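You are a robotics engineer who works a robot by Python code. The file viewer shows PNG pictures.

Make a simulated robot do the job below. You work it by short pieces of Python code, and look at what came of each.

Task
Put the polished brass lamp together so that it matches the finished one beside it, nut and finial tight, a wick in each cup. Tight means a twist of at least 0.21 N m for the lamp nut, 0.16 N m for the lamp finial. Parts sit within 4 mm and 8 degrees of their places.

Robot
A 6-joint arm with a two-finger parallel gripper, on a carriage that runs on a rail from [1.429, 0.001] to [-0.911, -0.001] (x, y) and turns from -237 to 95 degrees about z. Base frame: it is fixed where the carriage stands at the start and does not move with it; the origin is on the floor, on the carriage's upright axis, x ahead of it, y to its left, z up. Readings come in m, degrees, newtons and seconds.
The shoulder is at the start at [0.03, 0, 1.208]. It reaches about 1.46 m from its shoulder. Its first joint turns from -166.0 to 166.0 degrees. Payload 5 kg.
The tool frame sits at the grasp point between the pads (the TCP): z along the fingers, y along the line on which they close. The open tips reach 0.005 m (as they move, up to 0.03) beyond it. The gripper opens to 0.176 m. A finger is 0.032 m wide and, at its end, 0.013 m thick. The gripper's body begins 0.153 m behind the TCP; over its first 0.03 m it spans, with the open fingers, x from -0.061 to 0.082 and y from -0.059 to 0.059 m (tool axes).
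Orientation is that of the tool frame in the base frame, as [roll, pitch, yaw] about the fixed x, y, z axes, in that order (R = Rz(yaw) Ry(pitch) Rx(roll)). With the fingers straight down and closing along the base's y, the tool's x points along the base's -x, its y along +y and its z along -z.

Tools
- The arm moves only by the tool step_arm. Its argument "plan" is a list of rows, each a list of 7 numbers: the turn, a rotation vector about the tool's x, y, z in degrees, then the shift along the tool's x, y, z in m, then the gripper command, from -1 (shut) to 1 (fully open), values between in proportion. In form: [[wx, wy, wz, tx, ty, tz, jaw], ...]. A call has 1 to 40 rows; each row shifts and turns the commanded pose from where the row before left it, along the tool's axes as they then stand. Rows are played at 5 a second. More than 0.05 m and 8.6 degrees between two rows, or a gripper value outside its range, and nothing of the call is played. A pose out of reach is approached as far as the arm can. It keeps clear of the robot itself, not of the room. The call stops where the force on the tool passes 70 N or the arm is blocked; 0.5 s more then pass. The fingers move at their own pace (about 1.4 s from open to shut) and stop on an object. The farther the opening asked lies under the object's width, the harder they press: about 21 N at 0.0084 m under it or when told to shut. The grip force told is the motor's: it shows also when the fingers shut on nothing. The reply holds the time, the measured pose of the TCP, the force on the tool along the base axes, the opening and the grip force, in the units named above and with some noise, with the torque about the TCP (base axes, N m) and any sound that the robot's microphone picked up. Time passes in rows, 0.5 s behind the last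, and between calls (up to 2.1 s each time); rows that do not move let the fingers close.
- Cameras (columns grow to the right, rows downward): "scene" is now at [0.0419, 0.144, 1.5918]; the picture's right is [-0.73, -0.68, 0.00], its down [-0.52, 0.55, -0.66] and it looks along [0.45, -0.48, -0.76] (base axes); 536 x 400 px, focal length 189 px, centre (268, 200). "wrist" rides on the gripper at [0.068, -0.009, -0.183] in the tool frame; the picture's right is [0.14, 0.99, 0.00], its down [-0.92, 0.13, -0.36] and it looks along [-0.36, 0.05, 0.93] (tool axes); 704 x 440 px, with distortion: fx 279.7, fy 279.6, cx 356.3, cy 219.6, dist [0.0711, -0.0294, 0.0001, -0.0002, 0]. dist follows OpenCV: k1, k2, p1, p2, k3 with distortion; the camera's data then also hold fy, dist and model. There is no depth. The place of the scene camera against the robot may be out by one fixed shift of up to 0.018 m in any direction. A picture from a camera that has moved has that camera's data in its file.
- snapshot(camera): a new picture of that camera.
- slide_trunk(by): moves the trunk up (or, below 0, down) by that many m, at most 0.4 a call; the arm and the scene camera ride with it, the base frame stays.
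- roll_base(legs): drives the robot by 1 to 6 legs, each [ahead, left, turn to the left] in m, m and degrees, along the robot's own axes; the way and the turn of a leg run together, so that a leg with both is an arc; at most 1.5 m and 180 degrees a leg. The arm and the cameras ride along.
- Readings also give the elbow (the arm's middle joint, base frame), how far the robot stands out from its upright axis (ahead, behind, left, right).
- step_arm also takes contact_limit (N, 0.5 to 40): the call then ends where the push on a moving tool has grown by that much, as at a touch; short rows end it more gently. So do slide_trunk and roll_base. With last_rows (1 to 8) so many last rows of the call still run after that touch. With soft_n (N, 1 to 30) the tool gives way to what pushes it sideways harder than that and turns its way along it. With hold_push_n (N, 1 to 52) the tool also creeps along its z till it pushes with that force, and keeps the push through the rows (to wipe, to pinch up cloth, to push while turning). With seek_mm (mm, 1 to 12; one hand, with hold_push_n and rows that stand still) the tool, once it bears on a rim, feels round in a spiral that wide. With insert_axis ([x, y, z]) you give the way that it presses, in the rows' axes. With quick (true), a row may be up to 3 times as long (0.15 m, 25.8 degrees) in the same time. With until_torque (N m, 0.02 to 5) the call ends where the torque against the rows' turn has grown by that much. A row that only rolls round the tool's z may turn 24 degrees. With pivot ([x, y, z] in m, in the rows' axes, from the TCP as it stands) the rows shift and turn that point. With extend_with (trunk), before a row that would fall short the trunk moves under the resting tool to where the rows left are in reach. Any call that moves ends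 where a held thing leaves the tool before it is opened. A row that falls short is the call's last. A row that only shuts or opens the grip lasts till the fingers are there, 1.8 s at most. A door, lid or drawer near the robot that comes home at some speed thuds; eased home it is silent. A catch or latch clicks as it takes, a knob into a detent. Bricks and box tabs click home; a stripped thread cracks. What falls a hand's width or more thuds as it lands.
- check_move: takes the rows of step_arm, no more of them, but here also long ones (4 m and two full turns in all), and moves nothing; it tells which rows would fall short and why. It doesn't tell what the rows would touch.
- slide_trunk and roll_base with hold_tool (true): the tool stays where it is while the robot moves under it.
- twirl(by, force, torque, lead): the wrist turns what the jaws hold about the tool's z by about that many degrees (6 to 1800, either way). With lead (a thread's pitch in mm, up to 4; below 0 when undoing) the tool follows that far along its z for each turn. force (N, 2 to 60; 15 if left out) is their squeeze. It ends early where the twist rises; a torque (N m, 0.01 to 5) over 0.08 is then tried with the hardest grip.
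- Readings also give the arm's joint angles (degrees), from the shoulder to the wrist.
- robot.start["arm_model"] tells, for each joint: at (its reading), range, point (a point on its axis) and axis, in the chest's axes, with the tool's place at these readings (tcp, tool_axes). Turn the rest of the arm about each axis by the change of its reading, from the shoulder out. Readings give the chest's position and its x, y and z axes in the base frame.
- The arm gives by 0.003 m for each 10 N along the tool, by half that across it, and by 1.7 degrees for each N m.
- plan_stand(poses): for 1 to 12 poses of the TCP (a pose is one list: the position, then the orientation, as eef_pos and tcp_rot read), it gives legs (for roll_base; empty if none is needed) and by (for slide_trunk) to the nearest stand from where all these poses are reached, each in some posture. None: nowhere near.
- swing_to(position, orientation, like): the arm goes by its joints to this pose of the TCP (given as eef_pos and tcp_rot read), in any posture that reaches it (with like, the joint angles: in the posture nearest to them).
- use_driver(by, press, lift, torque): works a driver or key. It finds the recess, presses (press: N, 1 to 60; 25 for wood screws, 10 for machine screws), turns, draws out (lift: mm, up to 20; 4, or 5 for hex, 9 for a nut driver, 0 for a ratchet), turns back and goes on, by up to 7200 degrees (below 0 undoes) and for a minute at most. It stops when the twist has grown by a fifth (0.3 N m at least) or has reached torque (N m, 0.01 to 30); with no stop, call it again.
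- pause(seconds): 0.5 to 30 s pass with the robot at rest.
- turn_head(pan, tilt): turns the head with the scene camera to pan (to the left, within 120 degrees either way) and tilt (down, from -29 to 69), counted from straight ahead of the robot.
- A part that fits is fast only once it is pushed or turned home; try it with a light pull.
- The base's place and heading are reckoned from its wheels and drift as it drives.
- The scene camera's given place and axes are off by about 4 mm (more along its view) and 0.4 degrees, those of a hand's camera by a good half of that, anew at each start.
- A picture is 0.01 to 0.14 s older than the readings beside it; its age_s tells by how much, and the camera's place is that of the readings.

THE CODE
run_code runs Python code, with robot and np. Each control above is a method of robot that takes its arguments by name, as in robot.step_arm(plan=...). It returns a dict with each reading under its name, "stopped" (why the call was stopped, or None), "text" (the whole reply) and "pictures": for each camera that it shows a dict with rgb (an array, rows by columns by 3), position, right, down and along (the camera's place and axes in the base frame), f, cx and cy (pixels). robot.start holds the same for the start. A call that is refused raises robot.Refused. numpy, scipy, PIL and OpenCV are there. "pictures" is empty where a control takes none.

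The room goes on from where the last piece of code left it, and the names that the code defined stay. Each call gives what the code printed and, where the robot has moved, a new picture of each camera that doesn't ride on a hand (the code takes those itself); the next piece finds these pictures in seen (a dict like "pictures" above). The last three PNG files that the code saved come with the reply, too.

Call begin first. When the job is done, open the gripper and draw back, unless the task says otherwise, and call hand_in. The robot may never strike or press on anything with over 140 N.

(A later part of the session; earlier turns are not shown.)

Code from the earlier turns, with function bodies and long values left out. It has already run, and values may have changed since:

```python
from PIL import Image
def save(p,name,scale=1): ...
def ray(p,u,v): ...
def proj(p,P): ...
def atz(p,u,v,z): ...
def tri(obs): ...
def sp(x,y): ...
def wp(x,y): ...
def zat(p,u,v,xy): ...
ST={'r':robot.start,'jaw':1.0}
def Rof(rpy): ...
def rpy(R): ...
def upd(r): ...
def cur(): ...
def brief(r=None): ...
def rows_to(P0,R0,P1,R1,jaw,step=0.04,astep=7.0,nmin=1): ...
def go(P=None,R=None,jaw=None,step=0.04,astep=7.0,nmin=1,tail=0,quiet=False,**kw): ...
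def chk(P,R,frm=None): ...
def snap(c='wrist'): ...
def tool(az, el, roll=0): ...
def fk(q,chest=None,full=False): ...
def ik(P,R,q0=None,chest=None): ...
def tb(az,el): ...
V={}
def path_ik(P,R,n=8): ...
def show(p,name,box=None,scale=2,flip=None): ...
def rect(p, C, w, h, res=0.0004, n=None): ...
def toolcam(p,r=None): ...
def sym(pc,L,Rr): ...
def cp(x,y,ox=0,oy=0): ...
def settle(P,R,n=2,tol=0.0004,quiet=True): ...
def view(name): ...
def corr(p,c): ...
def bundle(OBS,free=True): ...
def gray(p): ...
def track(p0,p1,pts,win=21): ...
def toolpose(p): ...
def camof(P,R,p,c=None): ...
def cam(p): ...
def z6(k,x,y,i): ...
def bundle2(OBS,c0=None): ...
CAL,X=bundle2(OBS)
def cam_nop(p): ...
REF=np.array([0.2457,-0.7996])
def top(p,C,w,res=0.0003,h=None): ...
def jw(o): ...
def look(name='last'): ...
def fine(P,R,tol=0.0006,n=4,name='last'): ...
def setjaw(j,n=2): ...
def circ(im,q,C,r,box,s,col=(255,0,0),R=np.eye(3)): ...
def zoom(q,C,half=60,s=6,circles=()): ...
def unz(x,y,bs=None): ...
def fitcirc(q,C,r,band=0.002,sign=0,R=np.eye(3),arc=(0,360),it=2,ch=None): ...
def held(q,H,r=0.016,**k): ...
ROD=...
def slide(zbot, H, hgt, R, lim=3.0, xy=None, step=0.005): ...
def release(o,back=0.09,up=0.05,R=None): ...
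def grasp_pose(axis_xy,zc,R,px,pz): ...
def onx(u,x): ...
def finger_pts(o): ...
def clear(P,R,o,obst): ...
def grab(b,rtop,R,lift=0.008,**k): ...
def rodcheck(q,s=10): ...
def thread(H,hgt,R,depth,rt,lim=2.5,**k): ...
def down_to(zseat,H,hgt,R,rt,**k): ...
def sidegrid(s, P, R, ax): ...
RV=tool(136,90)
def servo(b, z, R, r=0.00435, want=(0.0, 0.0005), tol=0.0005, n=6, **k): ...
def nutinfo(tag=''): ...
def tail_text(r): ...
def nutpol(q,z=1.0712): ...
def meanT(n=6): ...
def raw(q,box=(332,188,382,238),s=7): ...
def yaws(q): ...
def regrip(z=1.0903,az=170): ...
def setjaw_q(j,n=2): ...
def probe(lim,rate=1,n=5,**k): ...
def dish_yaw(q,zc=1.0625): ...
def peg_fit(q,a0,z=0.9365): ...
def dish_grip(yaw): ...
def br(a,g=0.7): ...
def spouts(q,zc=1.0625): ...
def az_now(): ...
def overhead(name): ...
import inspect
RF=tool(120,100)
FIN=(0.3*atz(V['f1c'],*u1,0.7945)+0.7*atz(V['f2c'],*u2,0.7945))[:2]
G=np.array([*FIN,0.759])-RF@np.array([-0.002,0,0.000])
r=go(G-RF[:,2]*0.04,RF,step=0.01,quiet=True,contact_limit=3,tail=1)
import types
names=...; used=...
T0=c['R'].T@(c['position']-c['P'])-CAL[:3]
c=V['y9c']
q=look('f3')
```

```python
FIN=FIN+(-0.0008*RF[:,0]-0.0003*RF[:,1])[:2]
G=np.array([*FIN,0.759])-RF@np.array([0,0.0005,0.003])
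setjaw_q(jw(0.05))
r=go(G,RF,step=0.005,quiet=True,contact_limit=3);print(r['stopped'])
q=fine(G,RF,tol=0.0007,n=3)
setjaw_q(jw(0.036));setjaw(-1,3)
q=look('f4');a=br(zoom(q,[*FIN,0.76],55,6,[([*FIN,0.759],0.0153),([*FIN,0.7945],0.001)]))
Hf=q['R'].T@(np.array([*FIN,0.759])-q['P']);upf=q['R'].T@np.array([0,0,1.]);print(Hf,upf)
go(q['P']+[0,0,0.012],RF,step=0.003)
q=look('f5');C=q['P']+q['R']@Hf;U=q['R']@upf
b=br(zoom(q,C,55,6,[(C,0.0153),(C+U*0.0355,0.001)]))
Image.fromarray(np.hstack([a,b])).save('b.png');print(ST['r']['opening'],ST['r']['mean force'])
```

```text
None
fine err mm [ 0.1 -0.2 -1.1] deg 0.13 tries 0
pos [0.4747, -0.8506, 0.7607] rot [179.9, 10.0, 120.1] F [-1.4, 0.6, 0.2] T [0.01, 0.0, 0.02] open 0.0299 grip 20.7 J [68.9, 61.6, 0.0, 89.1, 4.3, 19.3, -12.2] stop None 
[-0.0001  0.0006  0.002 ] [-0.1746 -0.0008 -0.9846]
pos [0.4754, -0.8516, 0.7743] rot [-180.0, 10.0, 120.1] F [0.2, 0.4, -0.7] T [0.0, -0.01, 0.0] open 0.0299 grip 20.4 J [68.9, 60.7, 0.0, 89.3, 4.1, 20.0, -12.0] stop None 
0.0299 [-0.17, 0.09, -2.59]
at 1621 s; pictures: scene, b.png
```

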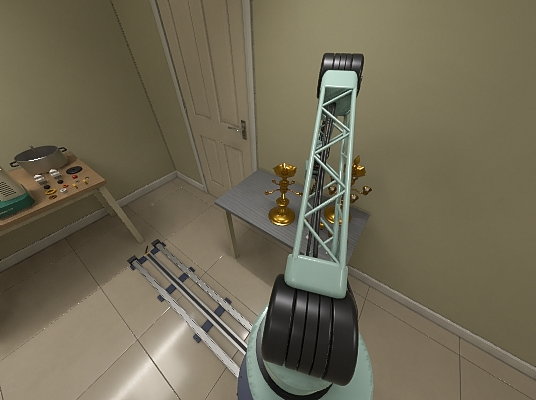

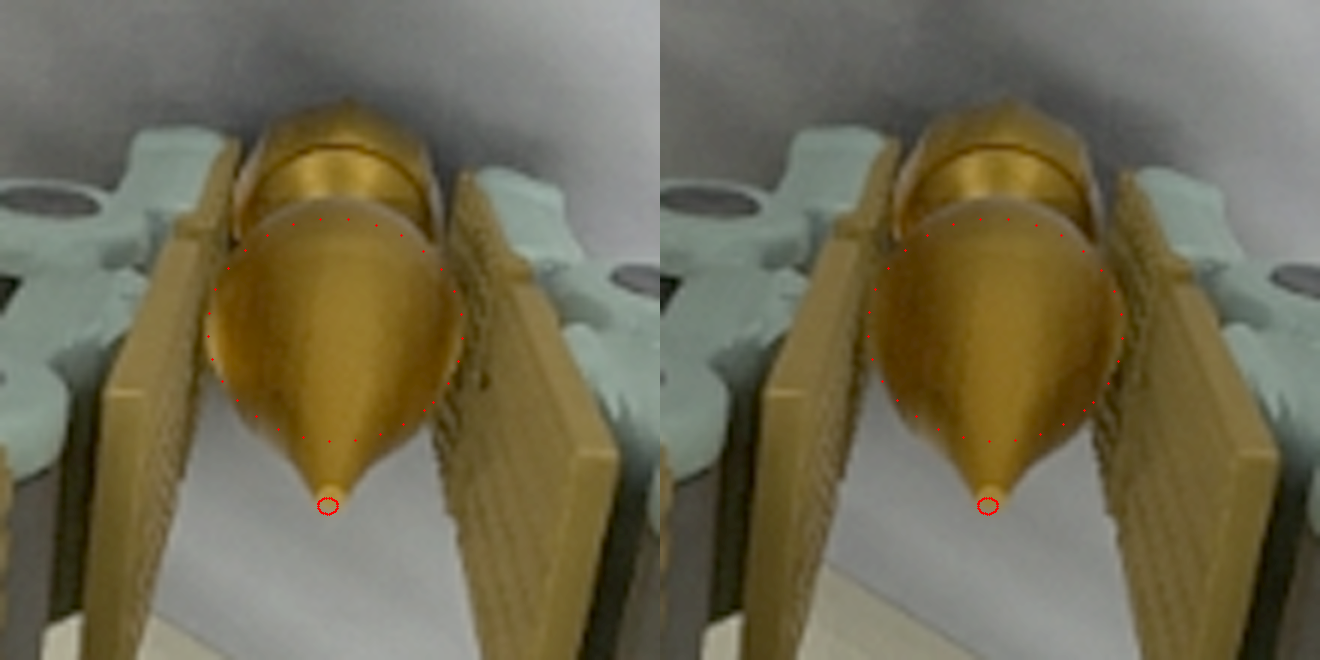

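```python
P,_=cur()
r=go(P-RF[:,2]*0.42,RF,step=0.02,quiet=True);print(r['stopped'])
Hb=Hf-upf*0.0387   # finial's underside in the tool frame
def TF(zb,R=RF,xy=None):
    xy=ROD[:2] if xy is None else xy
    return np.array([xy[0],xy[1],zb])-R@Hb
r=go(TF(1.145),RF,step=0.02,tail=1);
def fview(q,s=6):
    C=q['P']+q['R']@Hf;U=q['R']@upf
    return br(zoom(q,C-U*0.015,55,s,[(C,0.0153),(C+U*0.0355,0.001),(C-U*0.0387,0.014),(ROD,0.0029),(np.array([*ROD[:2],1.0703]),0.014)]))
q=look('f6');a=fview(q)
r=go(TF(1.105),RF,step=0.01,tail=1,quiet=True)
q=look('f7');b=fview(q)
Image.fromarray(np.hstack([a,b])).save('b.png');print(ST['r']['opening'],ST['r']['mean force'])
```

```text
None
pos [0.5308, -0.5899, 1.1848] rot [-180.0, 10.2, 120.0] F [0.5, 0.8, -1.7] T [0.05, 0.0, 0.03] open 0.0299 grip 20.8 J [55.9, 21.3, 0.0, 111.0, -1.5, 37.5, 6.0] stop None 
0.0299 [0.39, 0.1, -1.83]
at 1631 s; pictures: scene, b.png
```

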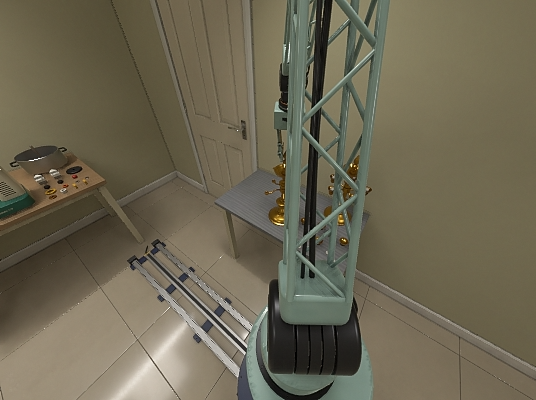

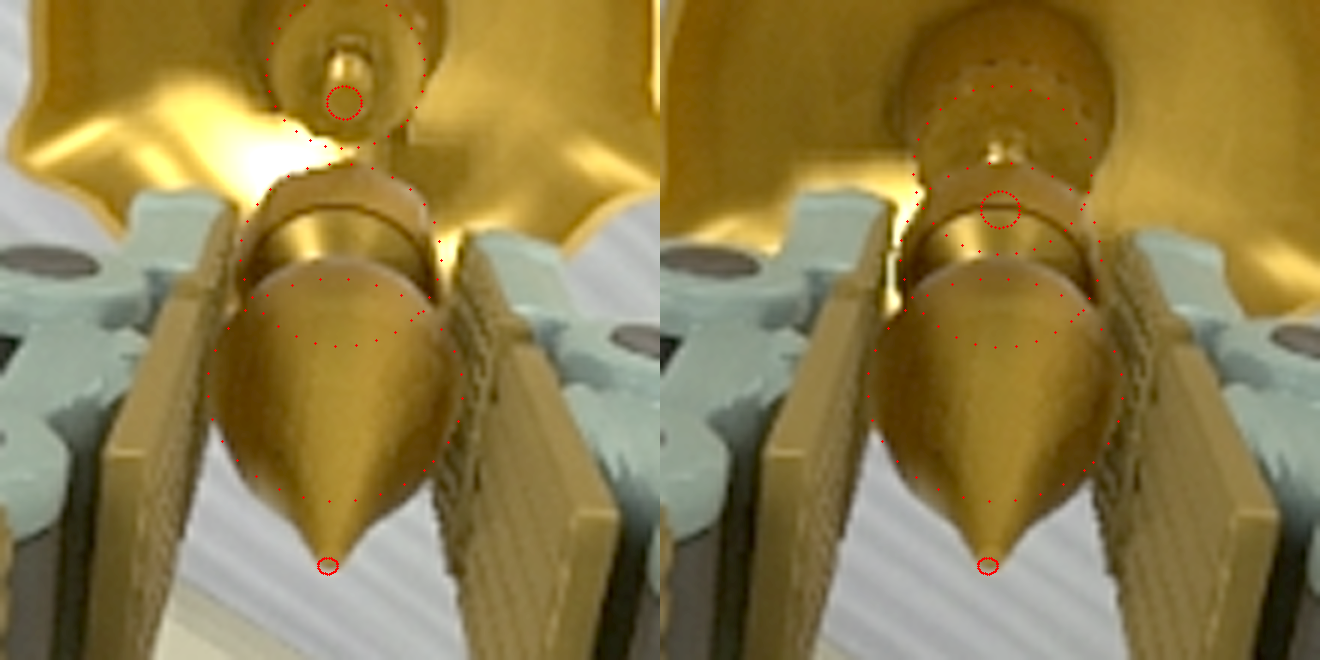

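```python
def fz():
    q=look();C=q['P']+q['R']@Hb
    print('bottom z %.4f'%C[2],'xy err',np.round((C[:2]-ROD[:2])*1e3,1),'F',ST['r']['mean force'],'T',ST['r']['wrist_torque'],'open',ST['r']['opening']);return q
go(TF(1.091),RF,step=0.005,quiet=True)
fine(TF(1.090),RF,tol=0.0005,n=5)
r=go(TF(1.074),RF,step=0.001,contact_limit=2.5,quiet=True);tail_text(r)
q=fz();Image.fromarray(fview(q)).save('b.png')
```

```text
fine err mm [ 0.8  0.4 -0.4] deg 0.55 tries 5
contact_force: [2.5, -2.3, -3.3]|wrist_torque: [0.0, -0.03, 0.0]|opening: 0.0299|grip_force: 20.3|joints allow a turn about the tool's z of: [160.0, -180.0]|stopped in row 15: the force on the tool changed by as much as was asked; the commanded pose now lies on the row's line, as far along as the tool got
bottom z 1.0753 xy err [ 0.1 -2. ] F [1.79, -2.28, -2.58] T [0.02, -0.02, 0.04] open 0.0299
at 1642 s; pictures: scene, b.png
```

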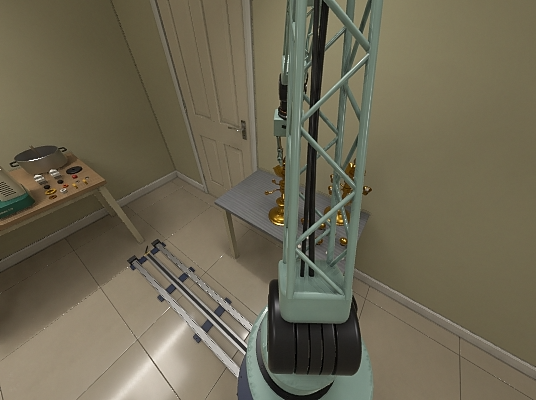

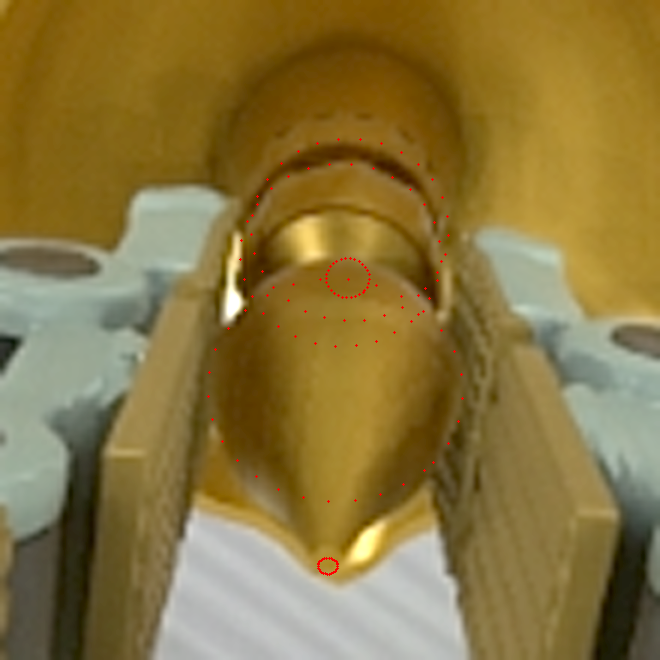

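```python
def relax(n=3,k=0.00018,tol=0.7):
    for i in range(n):
        q=look();F=np.array(ST['r']['mean force'])
        if np.hypot(*F[:2])<tol: break
        d=np.array([F[0],F[1],0])*k;d=q['R'].T@d
        upd(robot.step_arm(plan=[[0,0,0,*map(float,d),ST['jaw']]]))
    return q
relax();q=fz()
d=q['R'].T@np.array([0,0,-0.0007])
r=upd(robot.step_arm(plan=[[0,0,0,*map(float,d),-1]]*8,contact_limit=3.5));tail_text(r)
q=fz();Image.fromarray(fview(q)).save('b.png')
```

```text
bottom z 1.0753 xy err [ 0.1 -2. ] F [0.01, 0.74, -3.14] T [0.01, -0.01, -0.02] open 0.0299
contact_force: [0.4, 0.4, -2.7]|wrist_torque: [0.02, 0.0, 0.03]|opening: 0.0299|grip_force: 20.9|joints allow a turn about the tool's z of: [160.0, -180.0]|stopped in row 4: the force on the tool changed by as much as was asked; the commanded pose now lies on the row's line, as far along as the tool got
bottom z 1.0753 xy err [ 0.1 -2. ] F [-0.37, 0.56, -2.86] T [-0.02, -0.01, 0.02] open 0.0299
at 1646 s; pictures: scene, b.png
```

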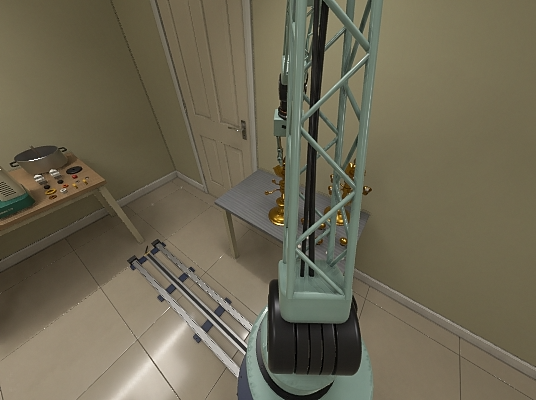

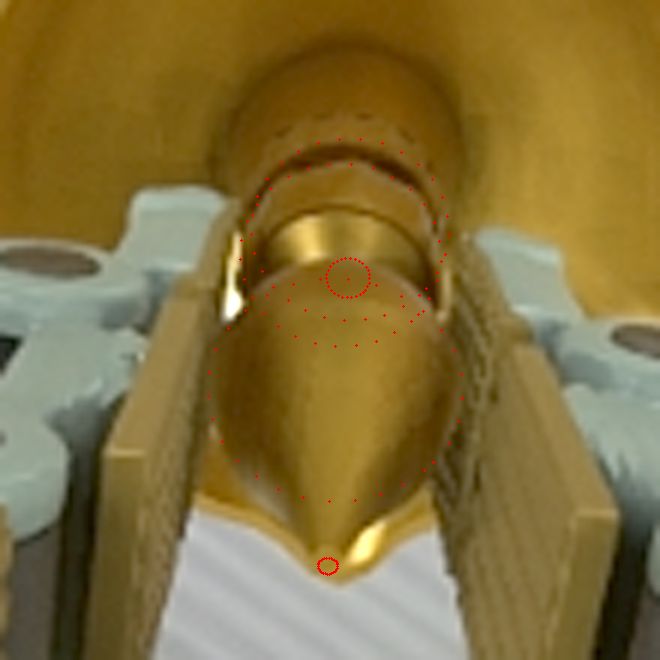

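```python
setjaw_q(jw(0.05),2)
q=look('f8');a=fview(q)
Rn=tool(170,90)
r=go([ROD[0],ROD[1],1.121],tool(120,90),step=0.003,astep=3,contact_limit=3,quiet=True);print(r['stopped'])
r=go([ROD[0],ROD[1],1.121],Rn,step=0.003,astep=7,quiet=True,tail=1);print(r['stopped'])
q=fine([ROD[0],ROD[1],1.121],Rn,tol=0.0006,n=4,name='f9')
def fv2(q,zb,s=6):
    c=lambda z:np.array([ROD[0],ROD[1],z])
    return br(zoom(q,c(zb+0.025),55,s,[(c(zb+0.0387),0.0153),(c(zb+0.0742),0.001),(c(zb),0.014),(c(1.0703),0.014)]))
Image.fromarray(np.hstack([a,fv2(q,1.0753)])).save('b.png')
```

```text
None
None
fine err mm [ 0.4 -0.1  0.5] deg 0.13 tries 0
at 1651 s; pictures: scene, b.png
```

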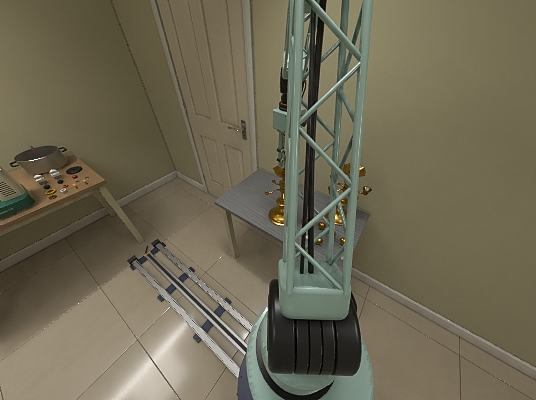

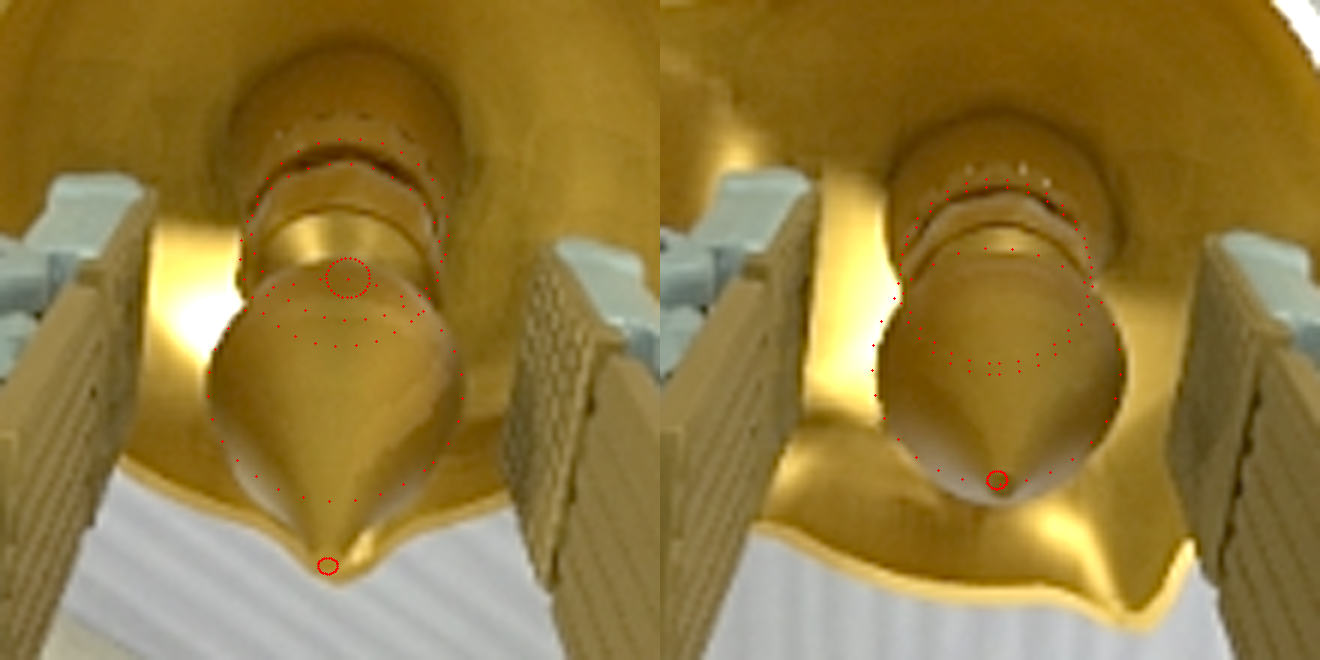

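```python
setjaw_q(jw(0.036));setjaw_q(-1,3)
q=look();print(ST['r']['mean force'],ST['r']['opening'],q['P'])
r=upd(robot.step_arm(plan=[[0,0,10,0,0,0,-1]]*18,hold_push_n=3,until_torque=0.1));tail_text(r)
q=look('f10');print(q['P'],ST['r']['mean force'],ST['r']['joint angles'])
Image.fromarray(fv2(q,1.0747)).save('b.png')
```

```text
[-0.29, 0.46, -0.09] 0.0297 [ 0.5303 -0.5894  1.1216]
contact_force: [-1.2, 3.2, 2.9]|wrist_torque: [0.0, -0.03, -0.01]|opening: 0.0297|grip_force: 20.6|joints allow a turn about the tool's z of: [30.0, -300.0]
[ 0.5294 -0.5892  1.1206] [-2.27, 3.12, 3.19] [56.4, 28.8, 0.0, 106.5, 0.2, 44.7, 134.5]
at 1658 s; pictures: scene, b.png
```

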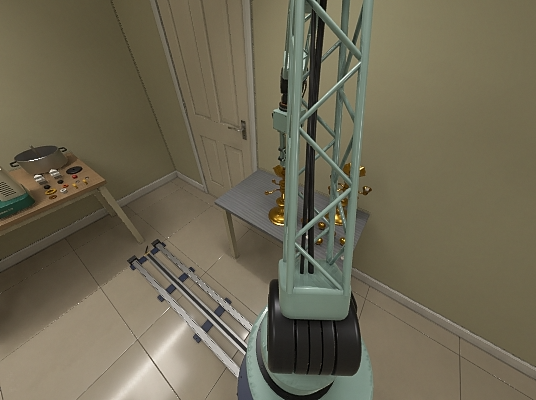

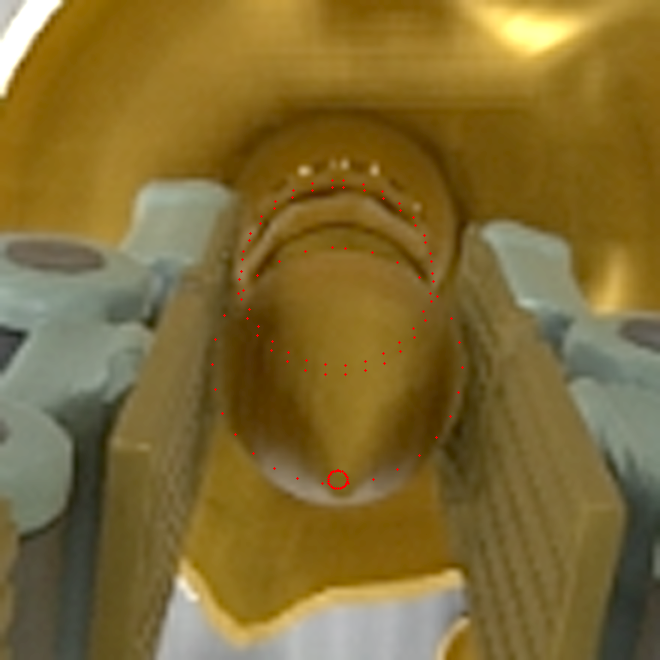

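```python
relax();print(ST['r']['mean force'])
r=upd(robot.step_arm(plan=[[0,0,0,0,0,-0.0006,-1]]*5,contact_limit=8));tail_text(r)
q=look();print(q['P'],ST['r']['mean force'])
if r['stopped'] or ST['r']['mean force'][2]<-4:
    r=upd(robot.twirl(by=720,force=15,lead=1.25));tail_text(r)
    ST['jaw']=jw(0.038)
    q=look('f11');print(q['P'],ST['r']['mean force'],ST['r']['joint angles'])
Image.fromarray(fv2(q,1.0722)).save('b.png')
```

```text
[0.0, 0.24, 0.56]
contact_force: [-0.4, 0.3, -3.4]|wrist_torque: [-0.03, -0.01, -0.04]|opening: 0.0297|grip_force: 20.8|joints allow a turn about the tool's z of: [30.0, -300.0]
[ 0.5294 -0.5892  1.1206] [0.37, 0.38, -3.23]
at 1662 s; pictures: scene, b.png
```

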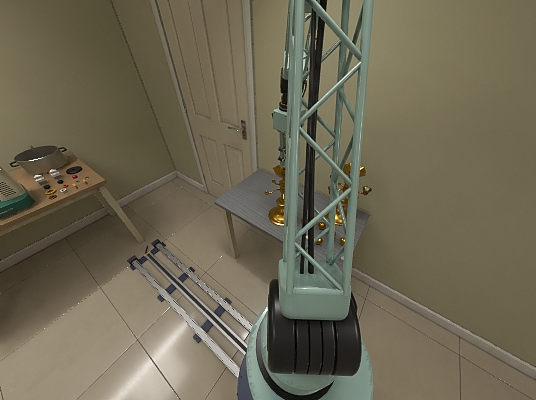

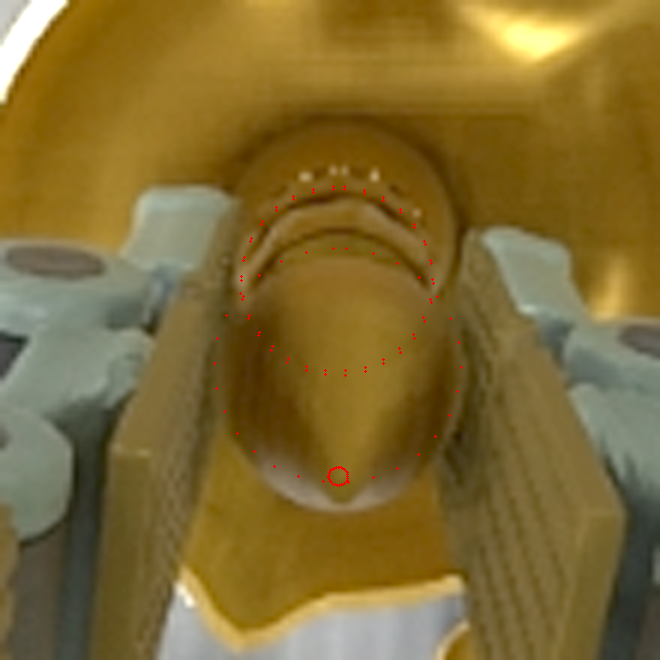

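```python
r=upd(robot.step_arm(plan=[[0,0,0,0,0,-0.001,-1]]*4,contact_limit=4));tail_text(r);print(r['eef_pos'])
q=look();print(q['P'],ST['r']['mean force'])
Image.fromarray(fv2(q,1.0747)).save('b.png')
```

```text
contact_force: [-1.9, 1.7, 0.6]|wrist_torque: [0.0, 0.02, -0.03]|opening: 0.0297|grip_force: 20.2|joints allow a turn about the tool's z of: [30.0, -300.0]|stopped in row 3: the force on the tool changed by as much as was asked; the commanded pose now lies on the row's line, as far along as the tool got
[0.5301, -0.5898, 1.1208]
[ 0.5292 -0.5891  1.1205] [-0.61, 0.9, 0.11]
at 1663 s; pictures: scene, b.png
```

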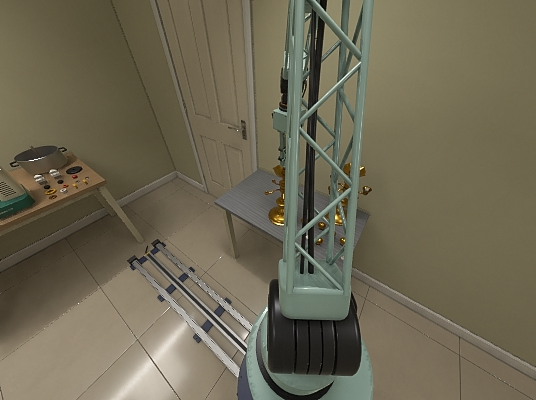

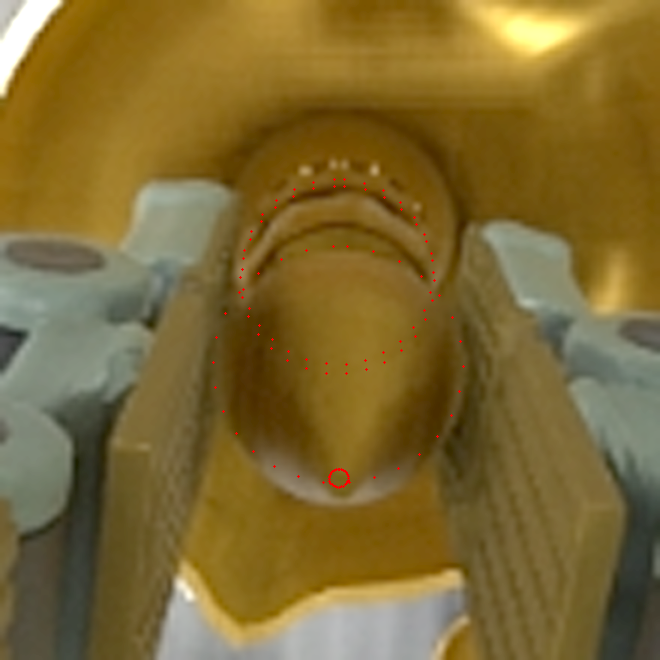

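```python
r=upd(robot.twirl(by=720,force=15,lead=1.25));tail_text(r)
ST['jaw']=jw(0.038)
q=look('f11');print(q['P'],ST['r']['mean force'],ST['r']['joint angles'],az_now())
Image.fromarray(fv2(q,1.0722)).save('b.png')
```

```text
contact_force: [0.2, -0.7, 0.9]|mean force: [0.08, 0.28, 0.33]|wrist_torque: [0.02, 0.02, 0.02]|opening: 0.0449|grip_force: 0.1|fingers rolled: 720.0|strokes: 5
[ 0.5299 -0.5888  1.1172] [-0.09, -0.13, -0.13] [56.6, 28.8, 0.0, 107.0, 0.8, 43.8, 133.9] 349.673
at 1710 s; pictures: scene, b.png
```

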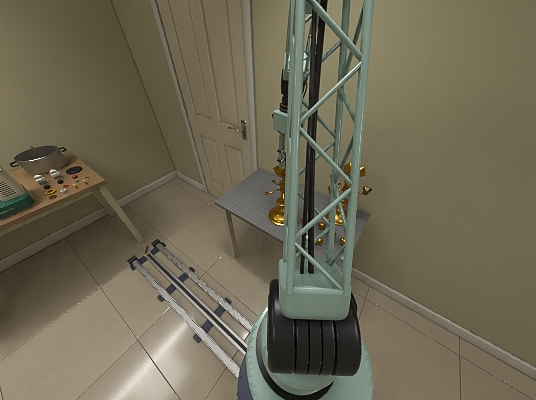

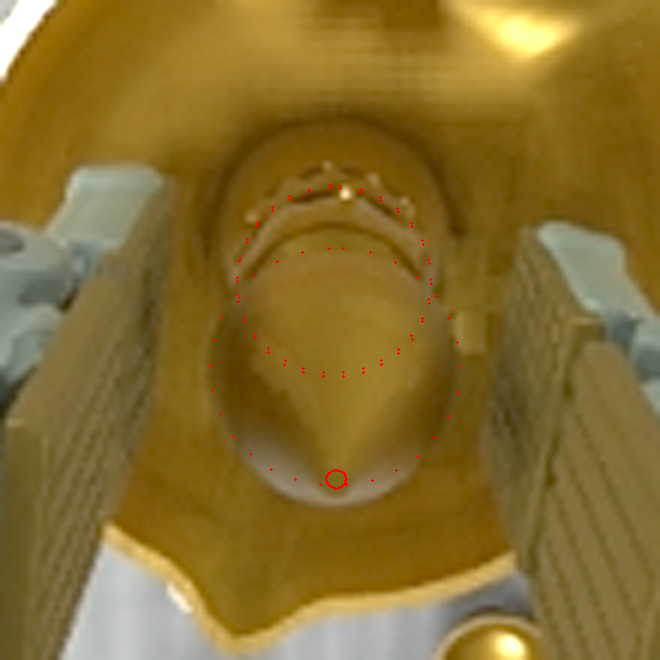

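```python
r=upd(robot.twirl(by=720,force=15,lead=1.25));tail_text(r)
ST['jaw']=jw(0.044)
q=look('f12');print(q['P'],ST['r']['mean force'],ST['r']['joint angles'],az_now())
Image.fromarray(fv2(q,1.0703)).save('b.png')
```

```text
contact_force: [0.0, -0.3, -0.9]|mean force: [0.22, -0.14, 0.04]|wrist_torque: [0.03, -0.02, -0.02]|opening: 0.0449|grip_force: 0.0|fingers rolled: 197.0|strokes: 4|stopped: it turns too hard, or the strokes slip, at about 0.34 N m
[ 0.53   -0.59    1.1163] [-0.29, 0.02, -0.19] [56.6, 29.0, 0.0, 106.6, 0.9, 44.3, 31.3] 92.127
at 1739 s; pictures: scene, b.png
```

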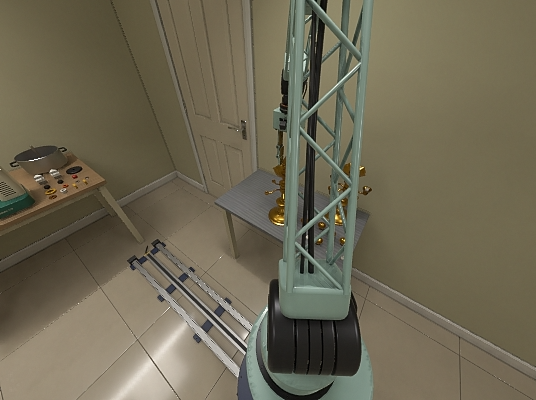

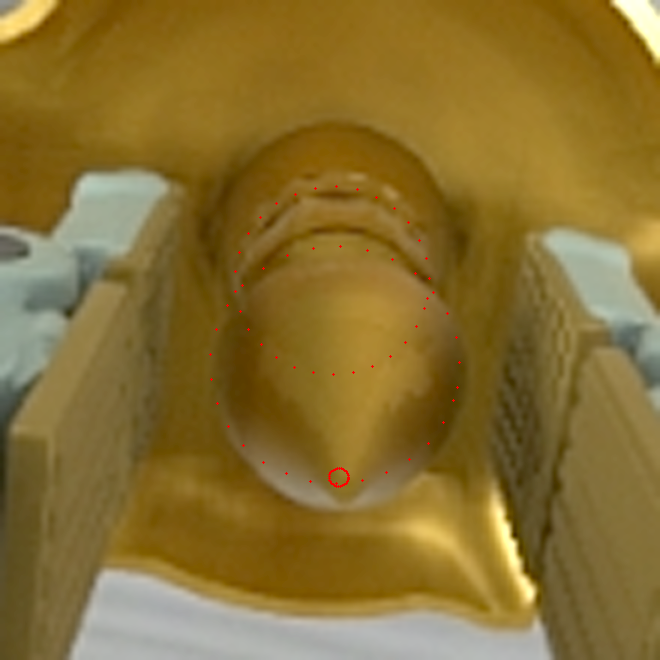

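```python
Rn=tool(92,90)
fine([ROD[0]+0.0003,ROD[1],1.117],Rn,tol=0.0006,n=3)
setjaw_q(jw(0.036));setjaw_q(-1,3)
print(meanT(2),ST['r']['opening'])
q=look('f13');a=fv2(q,1.0715)
for lim in (0.12,0.17,0.20):
    r=probe(lim,1,6)
    if not r['stopped']: break
q=look('f14');b=fv2(q,1.0715);print(az_now())
Image.fromarray(np.hstack([a,b])).save('b.png')
```

```text
fine err mm [-0.8 -0.2  0.5] deg 0.28 tries 3
[0.    0.05  0.005] 0.0301
limit 0.12 rate 1 -> stopped in row 2:  turned 0.3 T -0.12 F [0.5, 1.2, 0.5] z 1.1173 open 0.0301 []
limit 0.17 rate 1 -> stopped in row 2:  turned 0.3 T -0.13 F [-0.3, -0.2, -0.6] z 1.1173 open 0.0301 []
limit 0.2 rate 1 -> stopped in row 3:  turned 0.6 T -0.16 F [0.9, 0.5, -0.1] z 1.1173 open 0.0301 []
90.83200000000001
at 1749 s; pictures: scene, b.png
```

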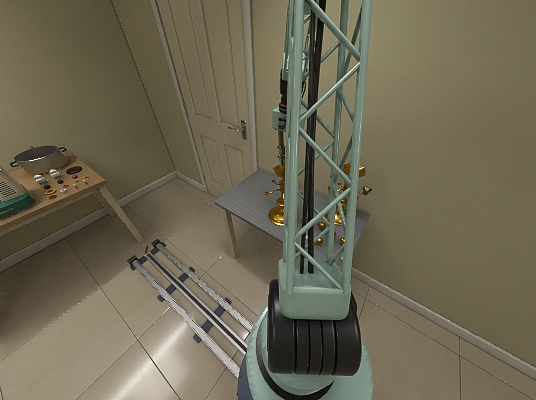

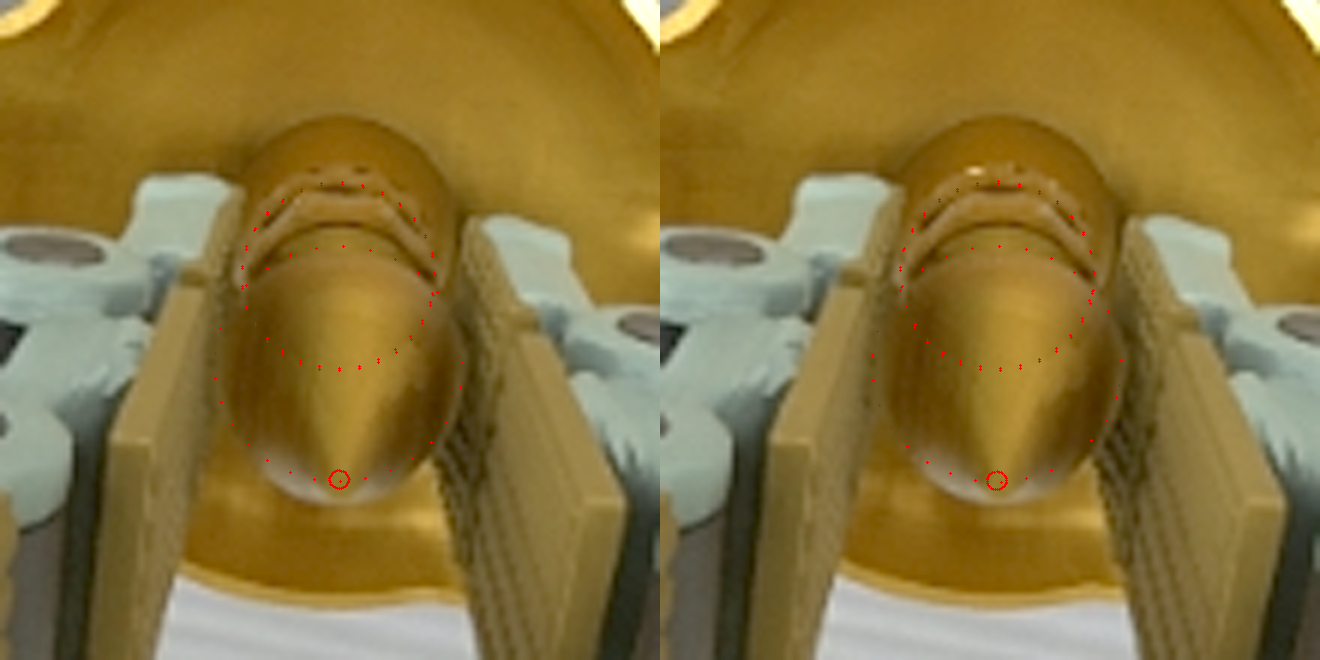

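```python
def cleanprobe(lim,rate=1,n=6,o=0.038):
    setjaw_q(jw(o),2);t0=meanT(1)[2]
    setjaw_q(-1,3);t1=meanT(2)[2]
    print('free',t0,'gripped',t1,end=' ')
    r=probe(lim,rate,n);setjaw_q(jw(o),1);return r
for lim in (0.2,0.24):
    r=cleanprobe(lim)
q=look('f15');print(az_now());Image.fromarray(fv2(q,1.0715)).save('b.png')
```

```text
free -0.04 gripped -0.015 limit 0.2 rate 1 -> stopped in row 2:  turned 0.7 T -0.16 F [0.0, 0.4, -0.3] z 1.1172 open 0.0298 []
free 0.02 gripped -0.015 limit 0.24 rate 1 -> stopped in row 3:  turned 0.7 T -0.22 F [0.1, 0.5, -0.3] z 1.1172 open 0.0301 []
90.919
at 1759 s; pictures: scene, b.png
```

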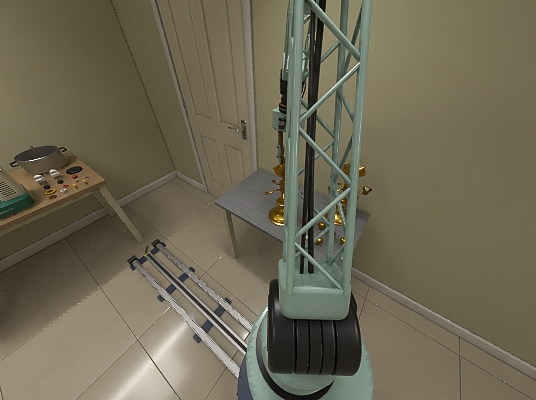

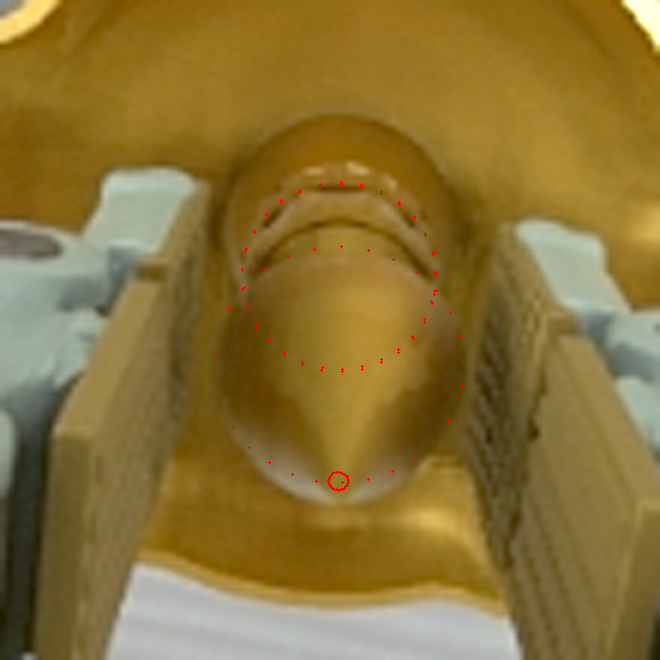

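```python
setjaw_q(-1,3);print(meanT(1))
r=upd(robot.step_arm(plan=[[0,0,0.7,0,0,0,-1]]*3));print(r['wrist_torque'],az_now())
setjaw_q(jw(0.045),2)
q=look('f16')
ims=[br(top(V[k],[*ROD[:2],1.0715],0.05,0.0001)) for k in ('f12c','f15c','f16c')]
Image.fromarray(np.hstack(ims)).save('b.png')
P,R=cur();go(P+[0,0,0.075],R,step=0.015,quiet=True)
go([ROD[0]+0.02,ROD[1]-0.02,1.20],RV,jaw=1,quiet=True,tail=3);q=look('y12')
print(spouts(q),peg_fit(q,51))
Image.fromarray(br(top(q,[*ROD[:2],1.0625],0.26,0.0004))).save('a.png')
```

```text
[0.01 0.   0.  ]
[0.01, -0.01, 0.27] 89.30000000000001
19.2 [(52.2, 0.0952, 0.01253, 0.34), (51.6, 0.097, 0.01256, 0.12), (50.3, 0.0981, 0.01185, 0.2), (50.2, 0.0971, 0.01149, 0.18), (50.9, 0.0955, 0.01138, 0.13)]
at 1767 s; pictures: scene, b.png, a.png
```

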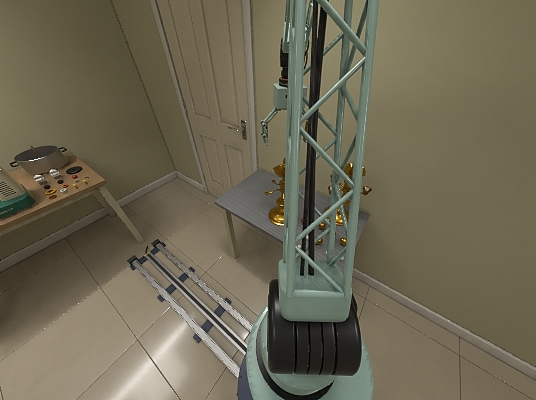

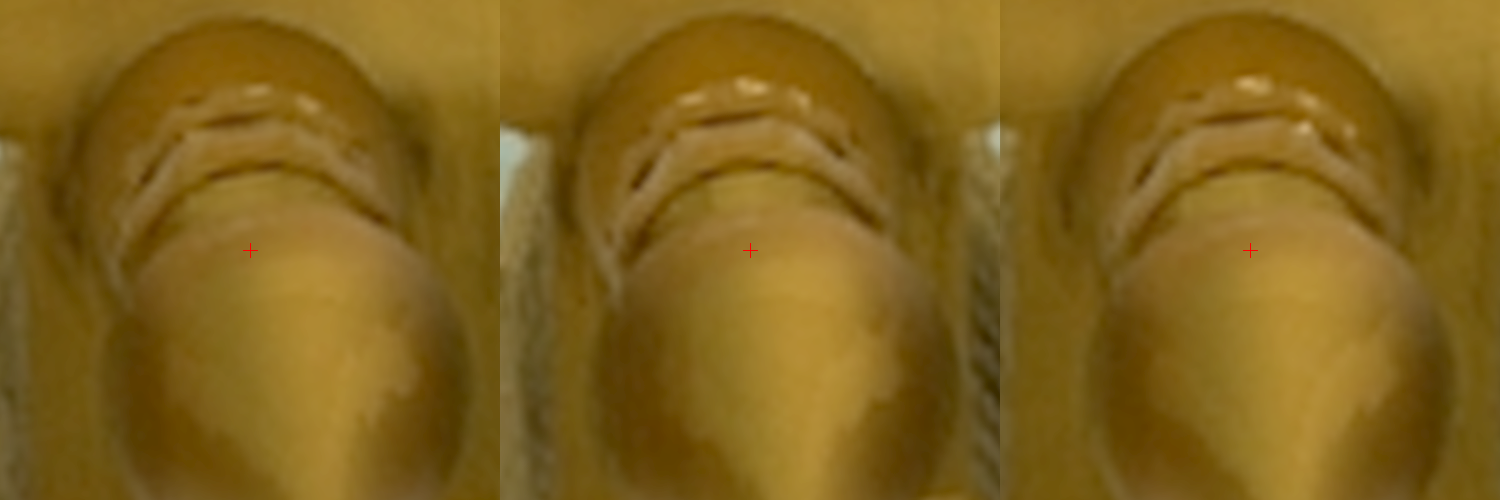

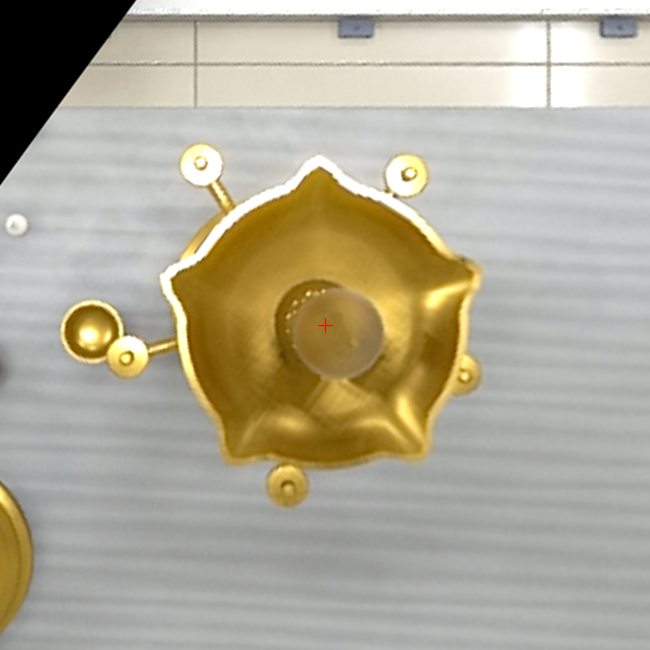

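```python
R90=tool(90,90)
print(ik(np.array([0.27,-0.56,1.05]),R90),ik(np.array([0.25,-0.53,0.88]),R90))
go([0.40,-0.56,1.22],tool(110,90),jaw=1,quiet=True)
go([0.27,-0.55,1.15],R90,quiet=True)
go([0.27,-0.55,1.02],R90,quiet=True,tail=3);q1=look('s1')
go([0.25,-0.53,0.88],R90,step=0.025,tail=3);q2=look('s2')
show(q2,'a.png',scale=1.6)
Image.fromarray(br(top(q1,[0.25,-0.56,0.735],0.40,0.0004,0.32))).save('b.png')
```

```text
(array([ 75.5,  25.2,   0. , 126.8,   0. ,  28. ,  14.5]), 0.0) (array([ 76.7,  40. ,   0. , 134.3,  -0. ,   5.7,  13.3]), 0.0)
pos [0.2512, -0.5302, 0.8785] rot [-179.9, 0.2, 89.9] F [0.5, 1.5, 0.7] T [0.02, -0.01, -0.02] open 0.1762 grip 0.1 J [77.3, 40.1, 0.0, 134.2, -1.0, 5.5, 14.4] stop None
at 1775 s; pictures: scene, a.png, b.png
```

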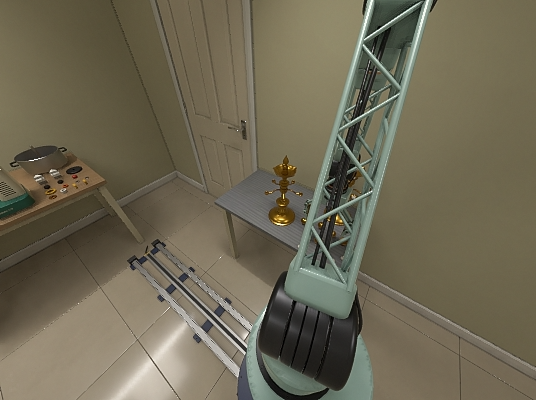

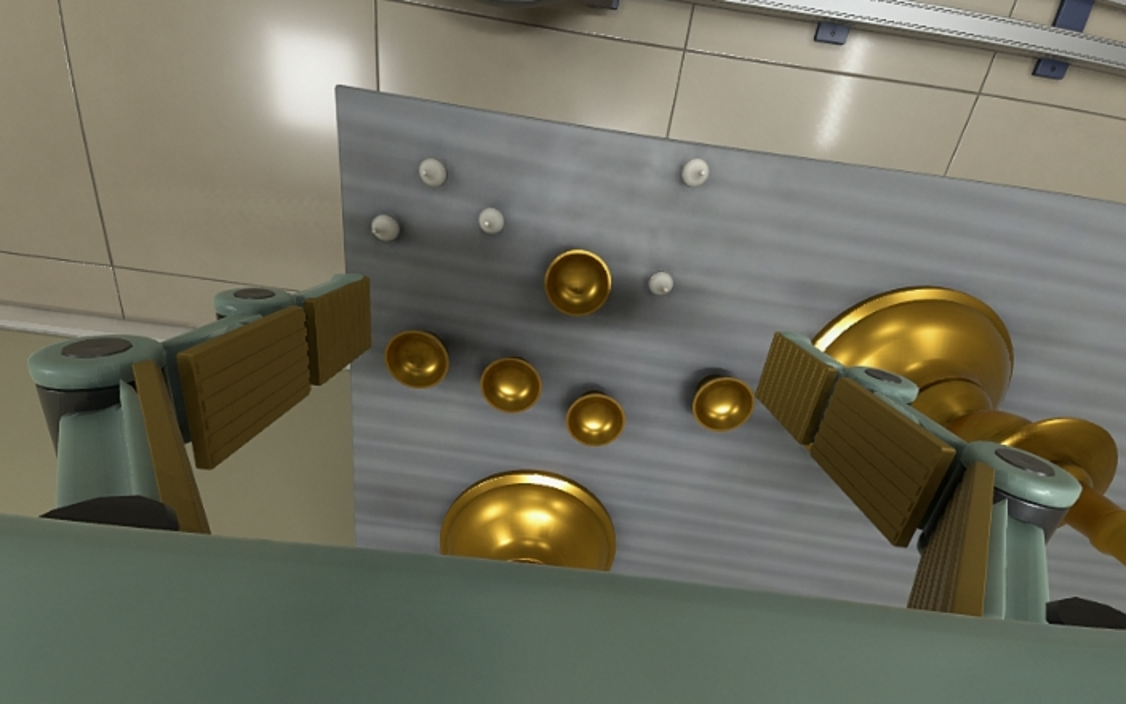

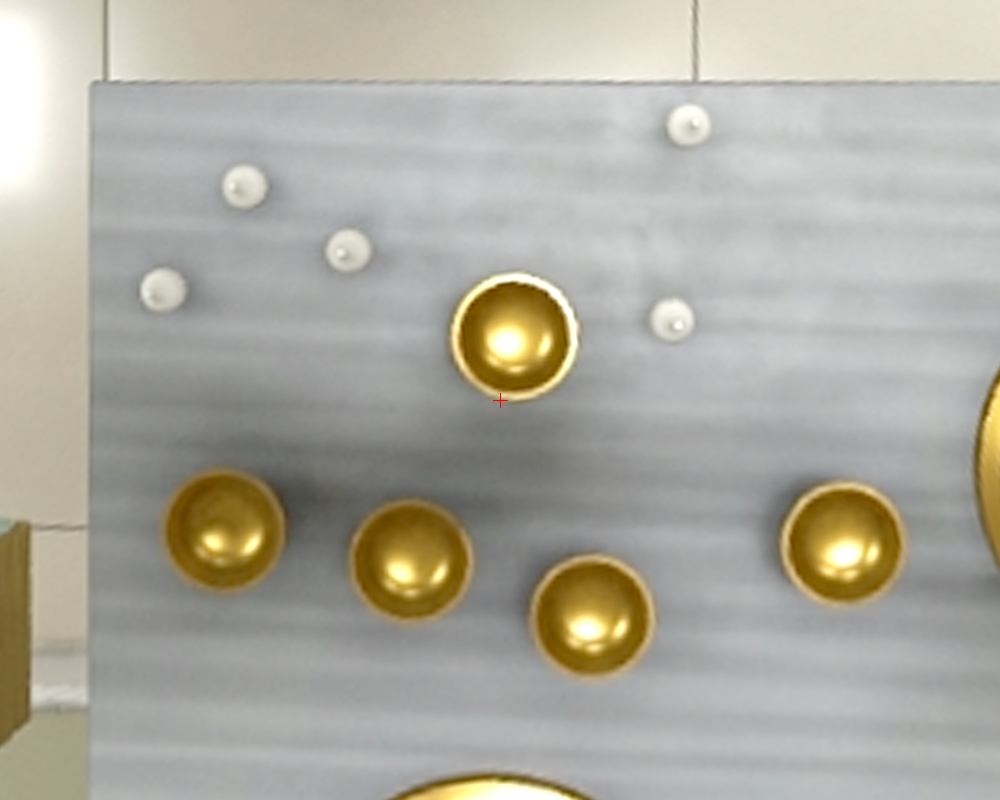

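```python
cups0=[(0.387,-0.617),(0.287,-0.646),(0.256,-0.534),(0.214,-0.624),(0.14,-0.612)]
wicks0=[(0.319,-0.528),(0.3256,-0.45),(0.189,-0.50),(0.148,-0.4745),(0.115,-0.516)]
for c in cups0:
    out=[]
    for z in (0.745,0.755):
        A=[fitcirc(V[k],[*c,z],0.0243,band=0.005,ch=[-1,0,1],sign=1,it=3) for k in ('s1c','s2c')]
        out.append([(np.round(a[0][:2],4).tolist(),a[1],a[2]) for a in A])
    print(c,out)
def cands(C,maxel=50,n=6):
    L=[]
    for k,p in V.items():
        if not k.endswith('c'): continue
        d=np.linalg.norm(C-np.array(p['position']));el=np.degrees(np.arcsin((p['position'][2]-C[2])/d))
        if (C-p['position'])@p['along']<0.3*d: continue
        uv=proj(p,C).ravel()
        if 25<uv[0]<680 and 25<uv[1]<330 and el<maxel: L.append((round(float(d),2),k,round(el)))
    return sorted(L)[:n]
for c in cups0+wicks0: print(c,cands(np.array([*c,0.735])))
for k in range(5):
    a=np.radians(52.7+72*k);print(k,cands(np.array([REF[0]+0.097*np.cos(a),REF[1]+0.097*np.sin(a),0.96]),70))
```

```text
(0.387, -0.617) [[([0.3846, -0.6147], 0.02457, 0.11), ([0.3859, -0.615], 0.02447, 0.12)], [([0.3819, -0.6119], 0.02404, 0.1), ([0.3814, -0.6102], 0.02371, 0.09)]]
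(0.287, -0.646) [[([0.2862, -0.6433], 0.02455, 0.13), ([0.287, -0.6435], 0.02441, 0.12)], [([0.2857, -0.6399], 0.02401, 0.12), ([0.2856, -0.6379], 0.02365, 0.11)]]
(0.256, -0.534) [[([0.2556, -0.5336], 0.02468, 0.12), ([0.2565, -0.5331], 0.0244, 0.11)], [([0.2557, -0.5324], 0.02416, 0.09), ([0.256, -0.5309], 0.02364, 0.11)]]
(0.214, -0.624) [[([0.2152, -0.6215], 0.02439, 0.11), ([0.2158, -0.6216], 0.02437, 0.12)], [([0.2162, -0.6186], 0.02387, 0.11), ([0.2166, -0.6166], 0.02361, 0.12)]]
(0.14, -0.612) [[([0.1418, -0.6093], 0.02431, 0.13), ([0.1423, -0.6094], 0.02438, 0.12)], [([0.1444, -0.6066], 0.02378, 0.12), ([0.1454, -0.6049], 0.02362, 0.12)]]
(0.387, -0.617) [(0.31, 'r3c', 30), (0.4, 'after_bellc', 49)]
(0.287, -0.646) [(0.29, 'r3c', 32), (0.3, 'g0c', 44), (0.3, 'g1c', 45), (0.32, 'nut1c', 49), (0.46, 'after_bellc', 41), (0.48, 'after_ballLc', 43)]
(0.256, -0.534) [(0.43, 'after_bellc', 44), (0.45, 'after_ballLc', 46), (0.48, 'after_saucerc', 49)]
(0.214, -0.624) [(0.27, 'r3c', 35), (0.31, 'g0c', 42), (0.31, 'g1c', 43), (0.33, 'nut1c', 46), (0.49, 'after_bellc', 37), (0.51, 'after_ballLc', 40)]
(0.14, -0.612) [(0.27, 'r3c', 35), (0.35, 'g0c', 36), (0.35, 'g1c', 37), (0.37, 'nut1c', 41), (0.54, 'after_bellc', 34), (0.56, 'after_ballLc', 36)]
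(0.319, -0.528) [(0.39, 'after_bellc', 50)]
(0.3256, -0.45) [(0.37, 'd1c', 39)]
(0.189, -0.5) [(0.28, 'g0c', 48), (0.28, 'g1c', 49), (0.47, 'after_bellc', 39), (0.49, 'after_ballLc', 42), (0.51, 'after_saucerc', 45), (0.56, 'after_spoolTc', 49)]
(0.148, -0.4745) [(0.33, 'nut1c', 47), (0.51, 'after_ballLc', 39), (0.54, 'after_saucerc', 42), (0.58, 'after_spoolTc', 47)]
(0.115, -0.516) [(0.55, 'after_ballLc', 37), (0.57, 'after_saucerc', 40), (0.61, 'after_spoolTc', 44), (0.67, 'after_ballSc', 49), (0.67, 'after_spiderc', 49), (0.75, 'f10c', 50)]
0 [(0.34, 'r2c', 8), (0.37, 'r1c', 25), (0.43, 'f8c', 51), (0.43, 'prec', 57), (0.45, 'after_spoolTc', 27), (0.45, 'f12c', 50)]
1 [(0.34, 'r2c', 8), (0.36, 'r1c', 25), (0.49, 'nut0c', 50), (0.5, 'f7c', 46), (0.51, 'after_spoolTc', 23), (0.51, 'f12c', 42)]
2 [(0.31, 'f1c', 33), (0.43, 'r3c', -9), (0.45, 'r2c', 6), (0.47, 'r1c', 19), (0.5, 'n1c', 39), (0.5, 'n2c', 39)]
3 [(0.46, 'nut1c', 2), (0.5, 'r3c', -8), (0.51, 'd0c', 63), (0.51, 'r2c', 5), (0.52, 'r1c', 17), (0.56, 'f8c', 36)]
4 [(0.2, 'f1c', 57), (0.45, 'r2c', 6), (0.47, 'prec', 50), (0.47, 'r1c', 19), (0.48, 'f8c', 43), (0.49, 'f11c', 44)]
at 1775 s; pictures: none, as the robot has not moved
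```

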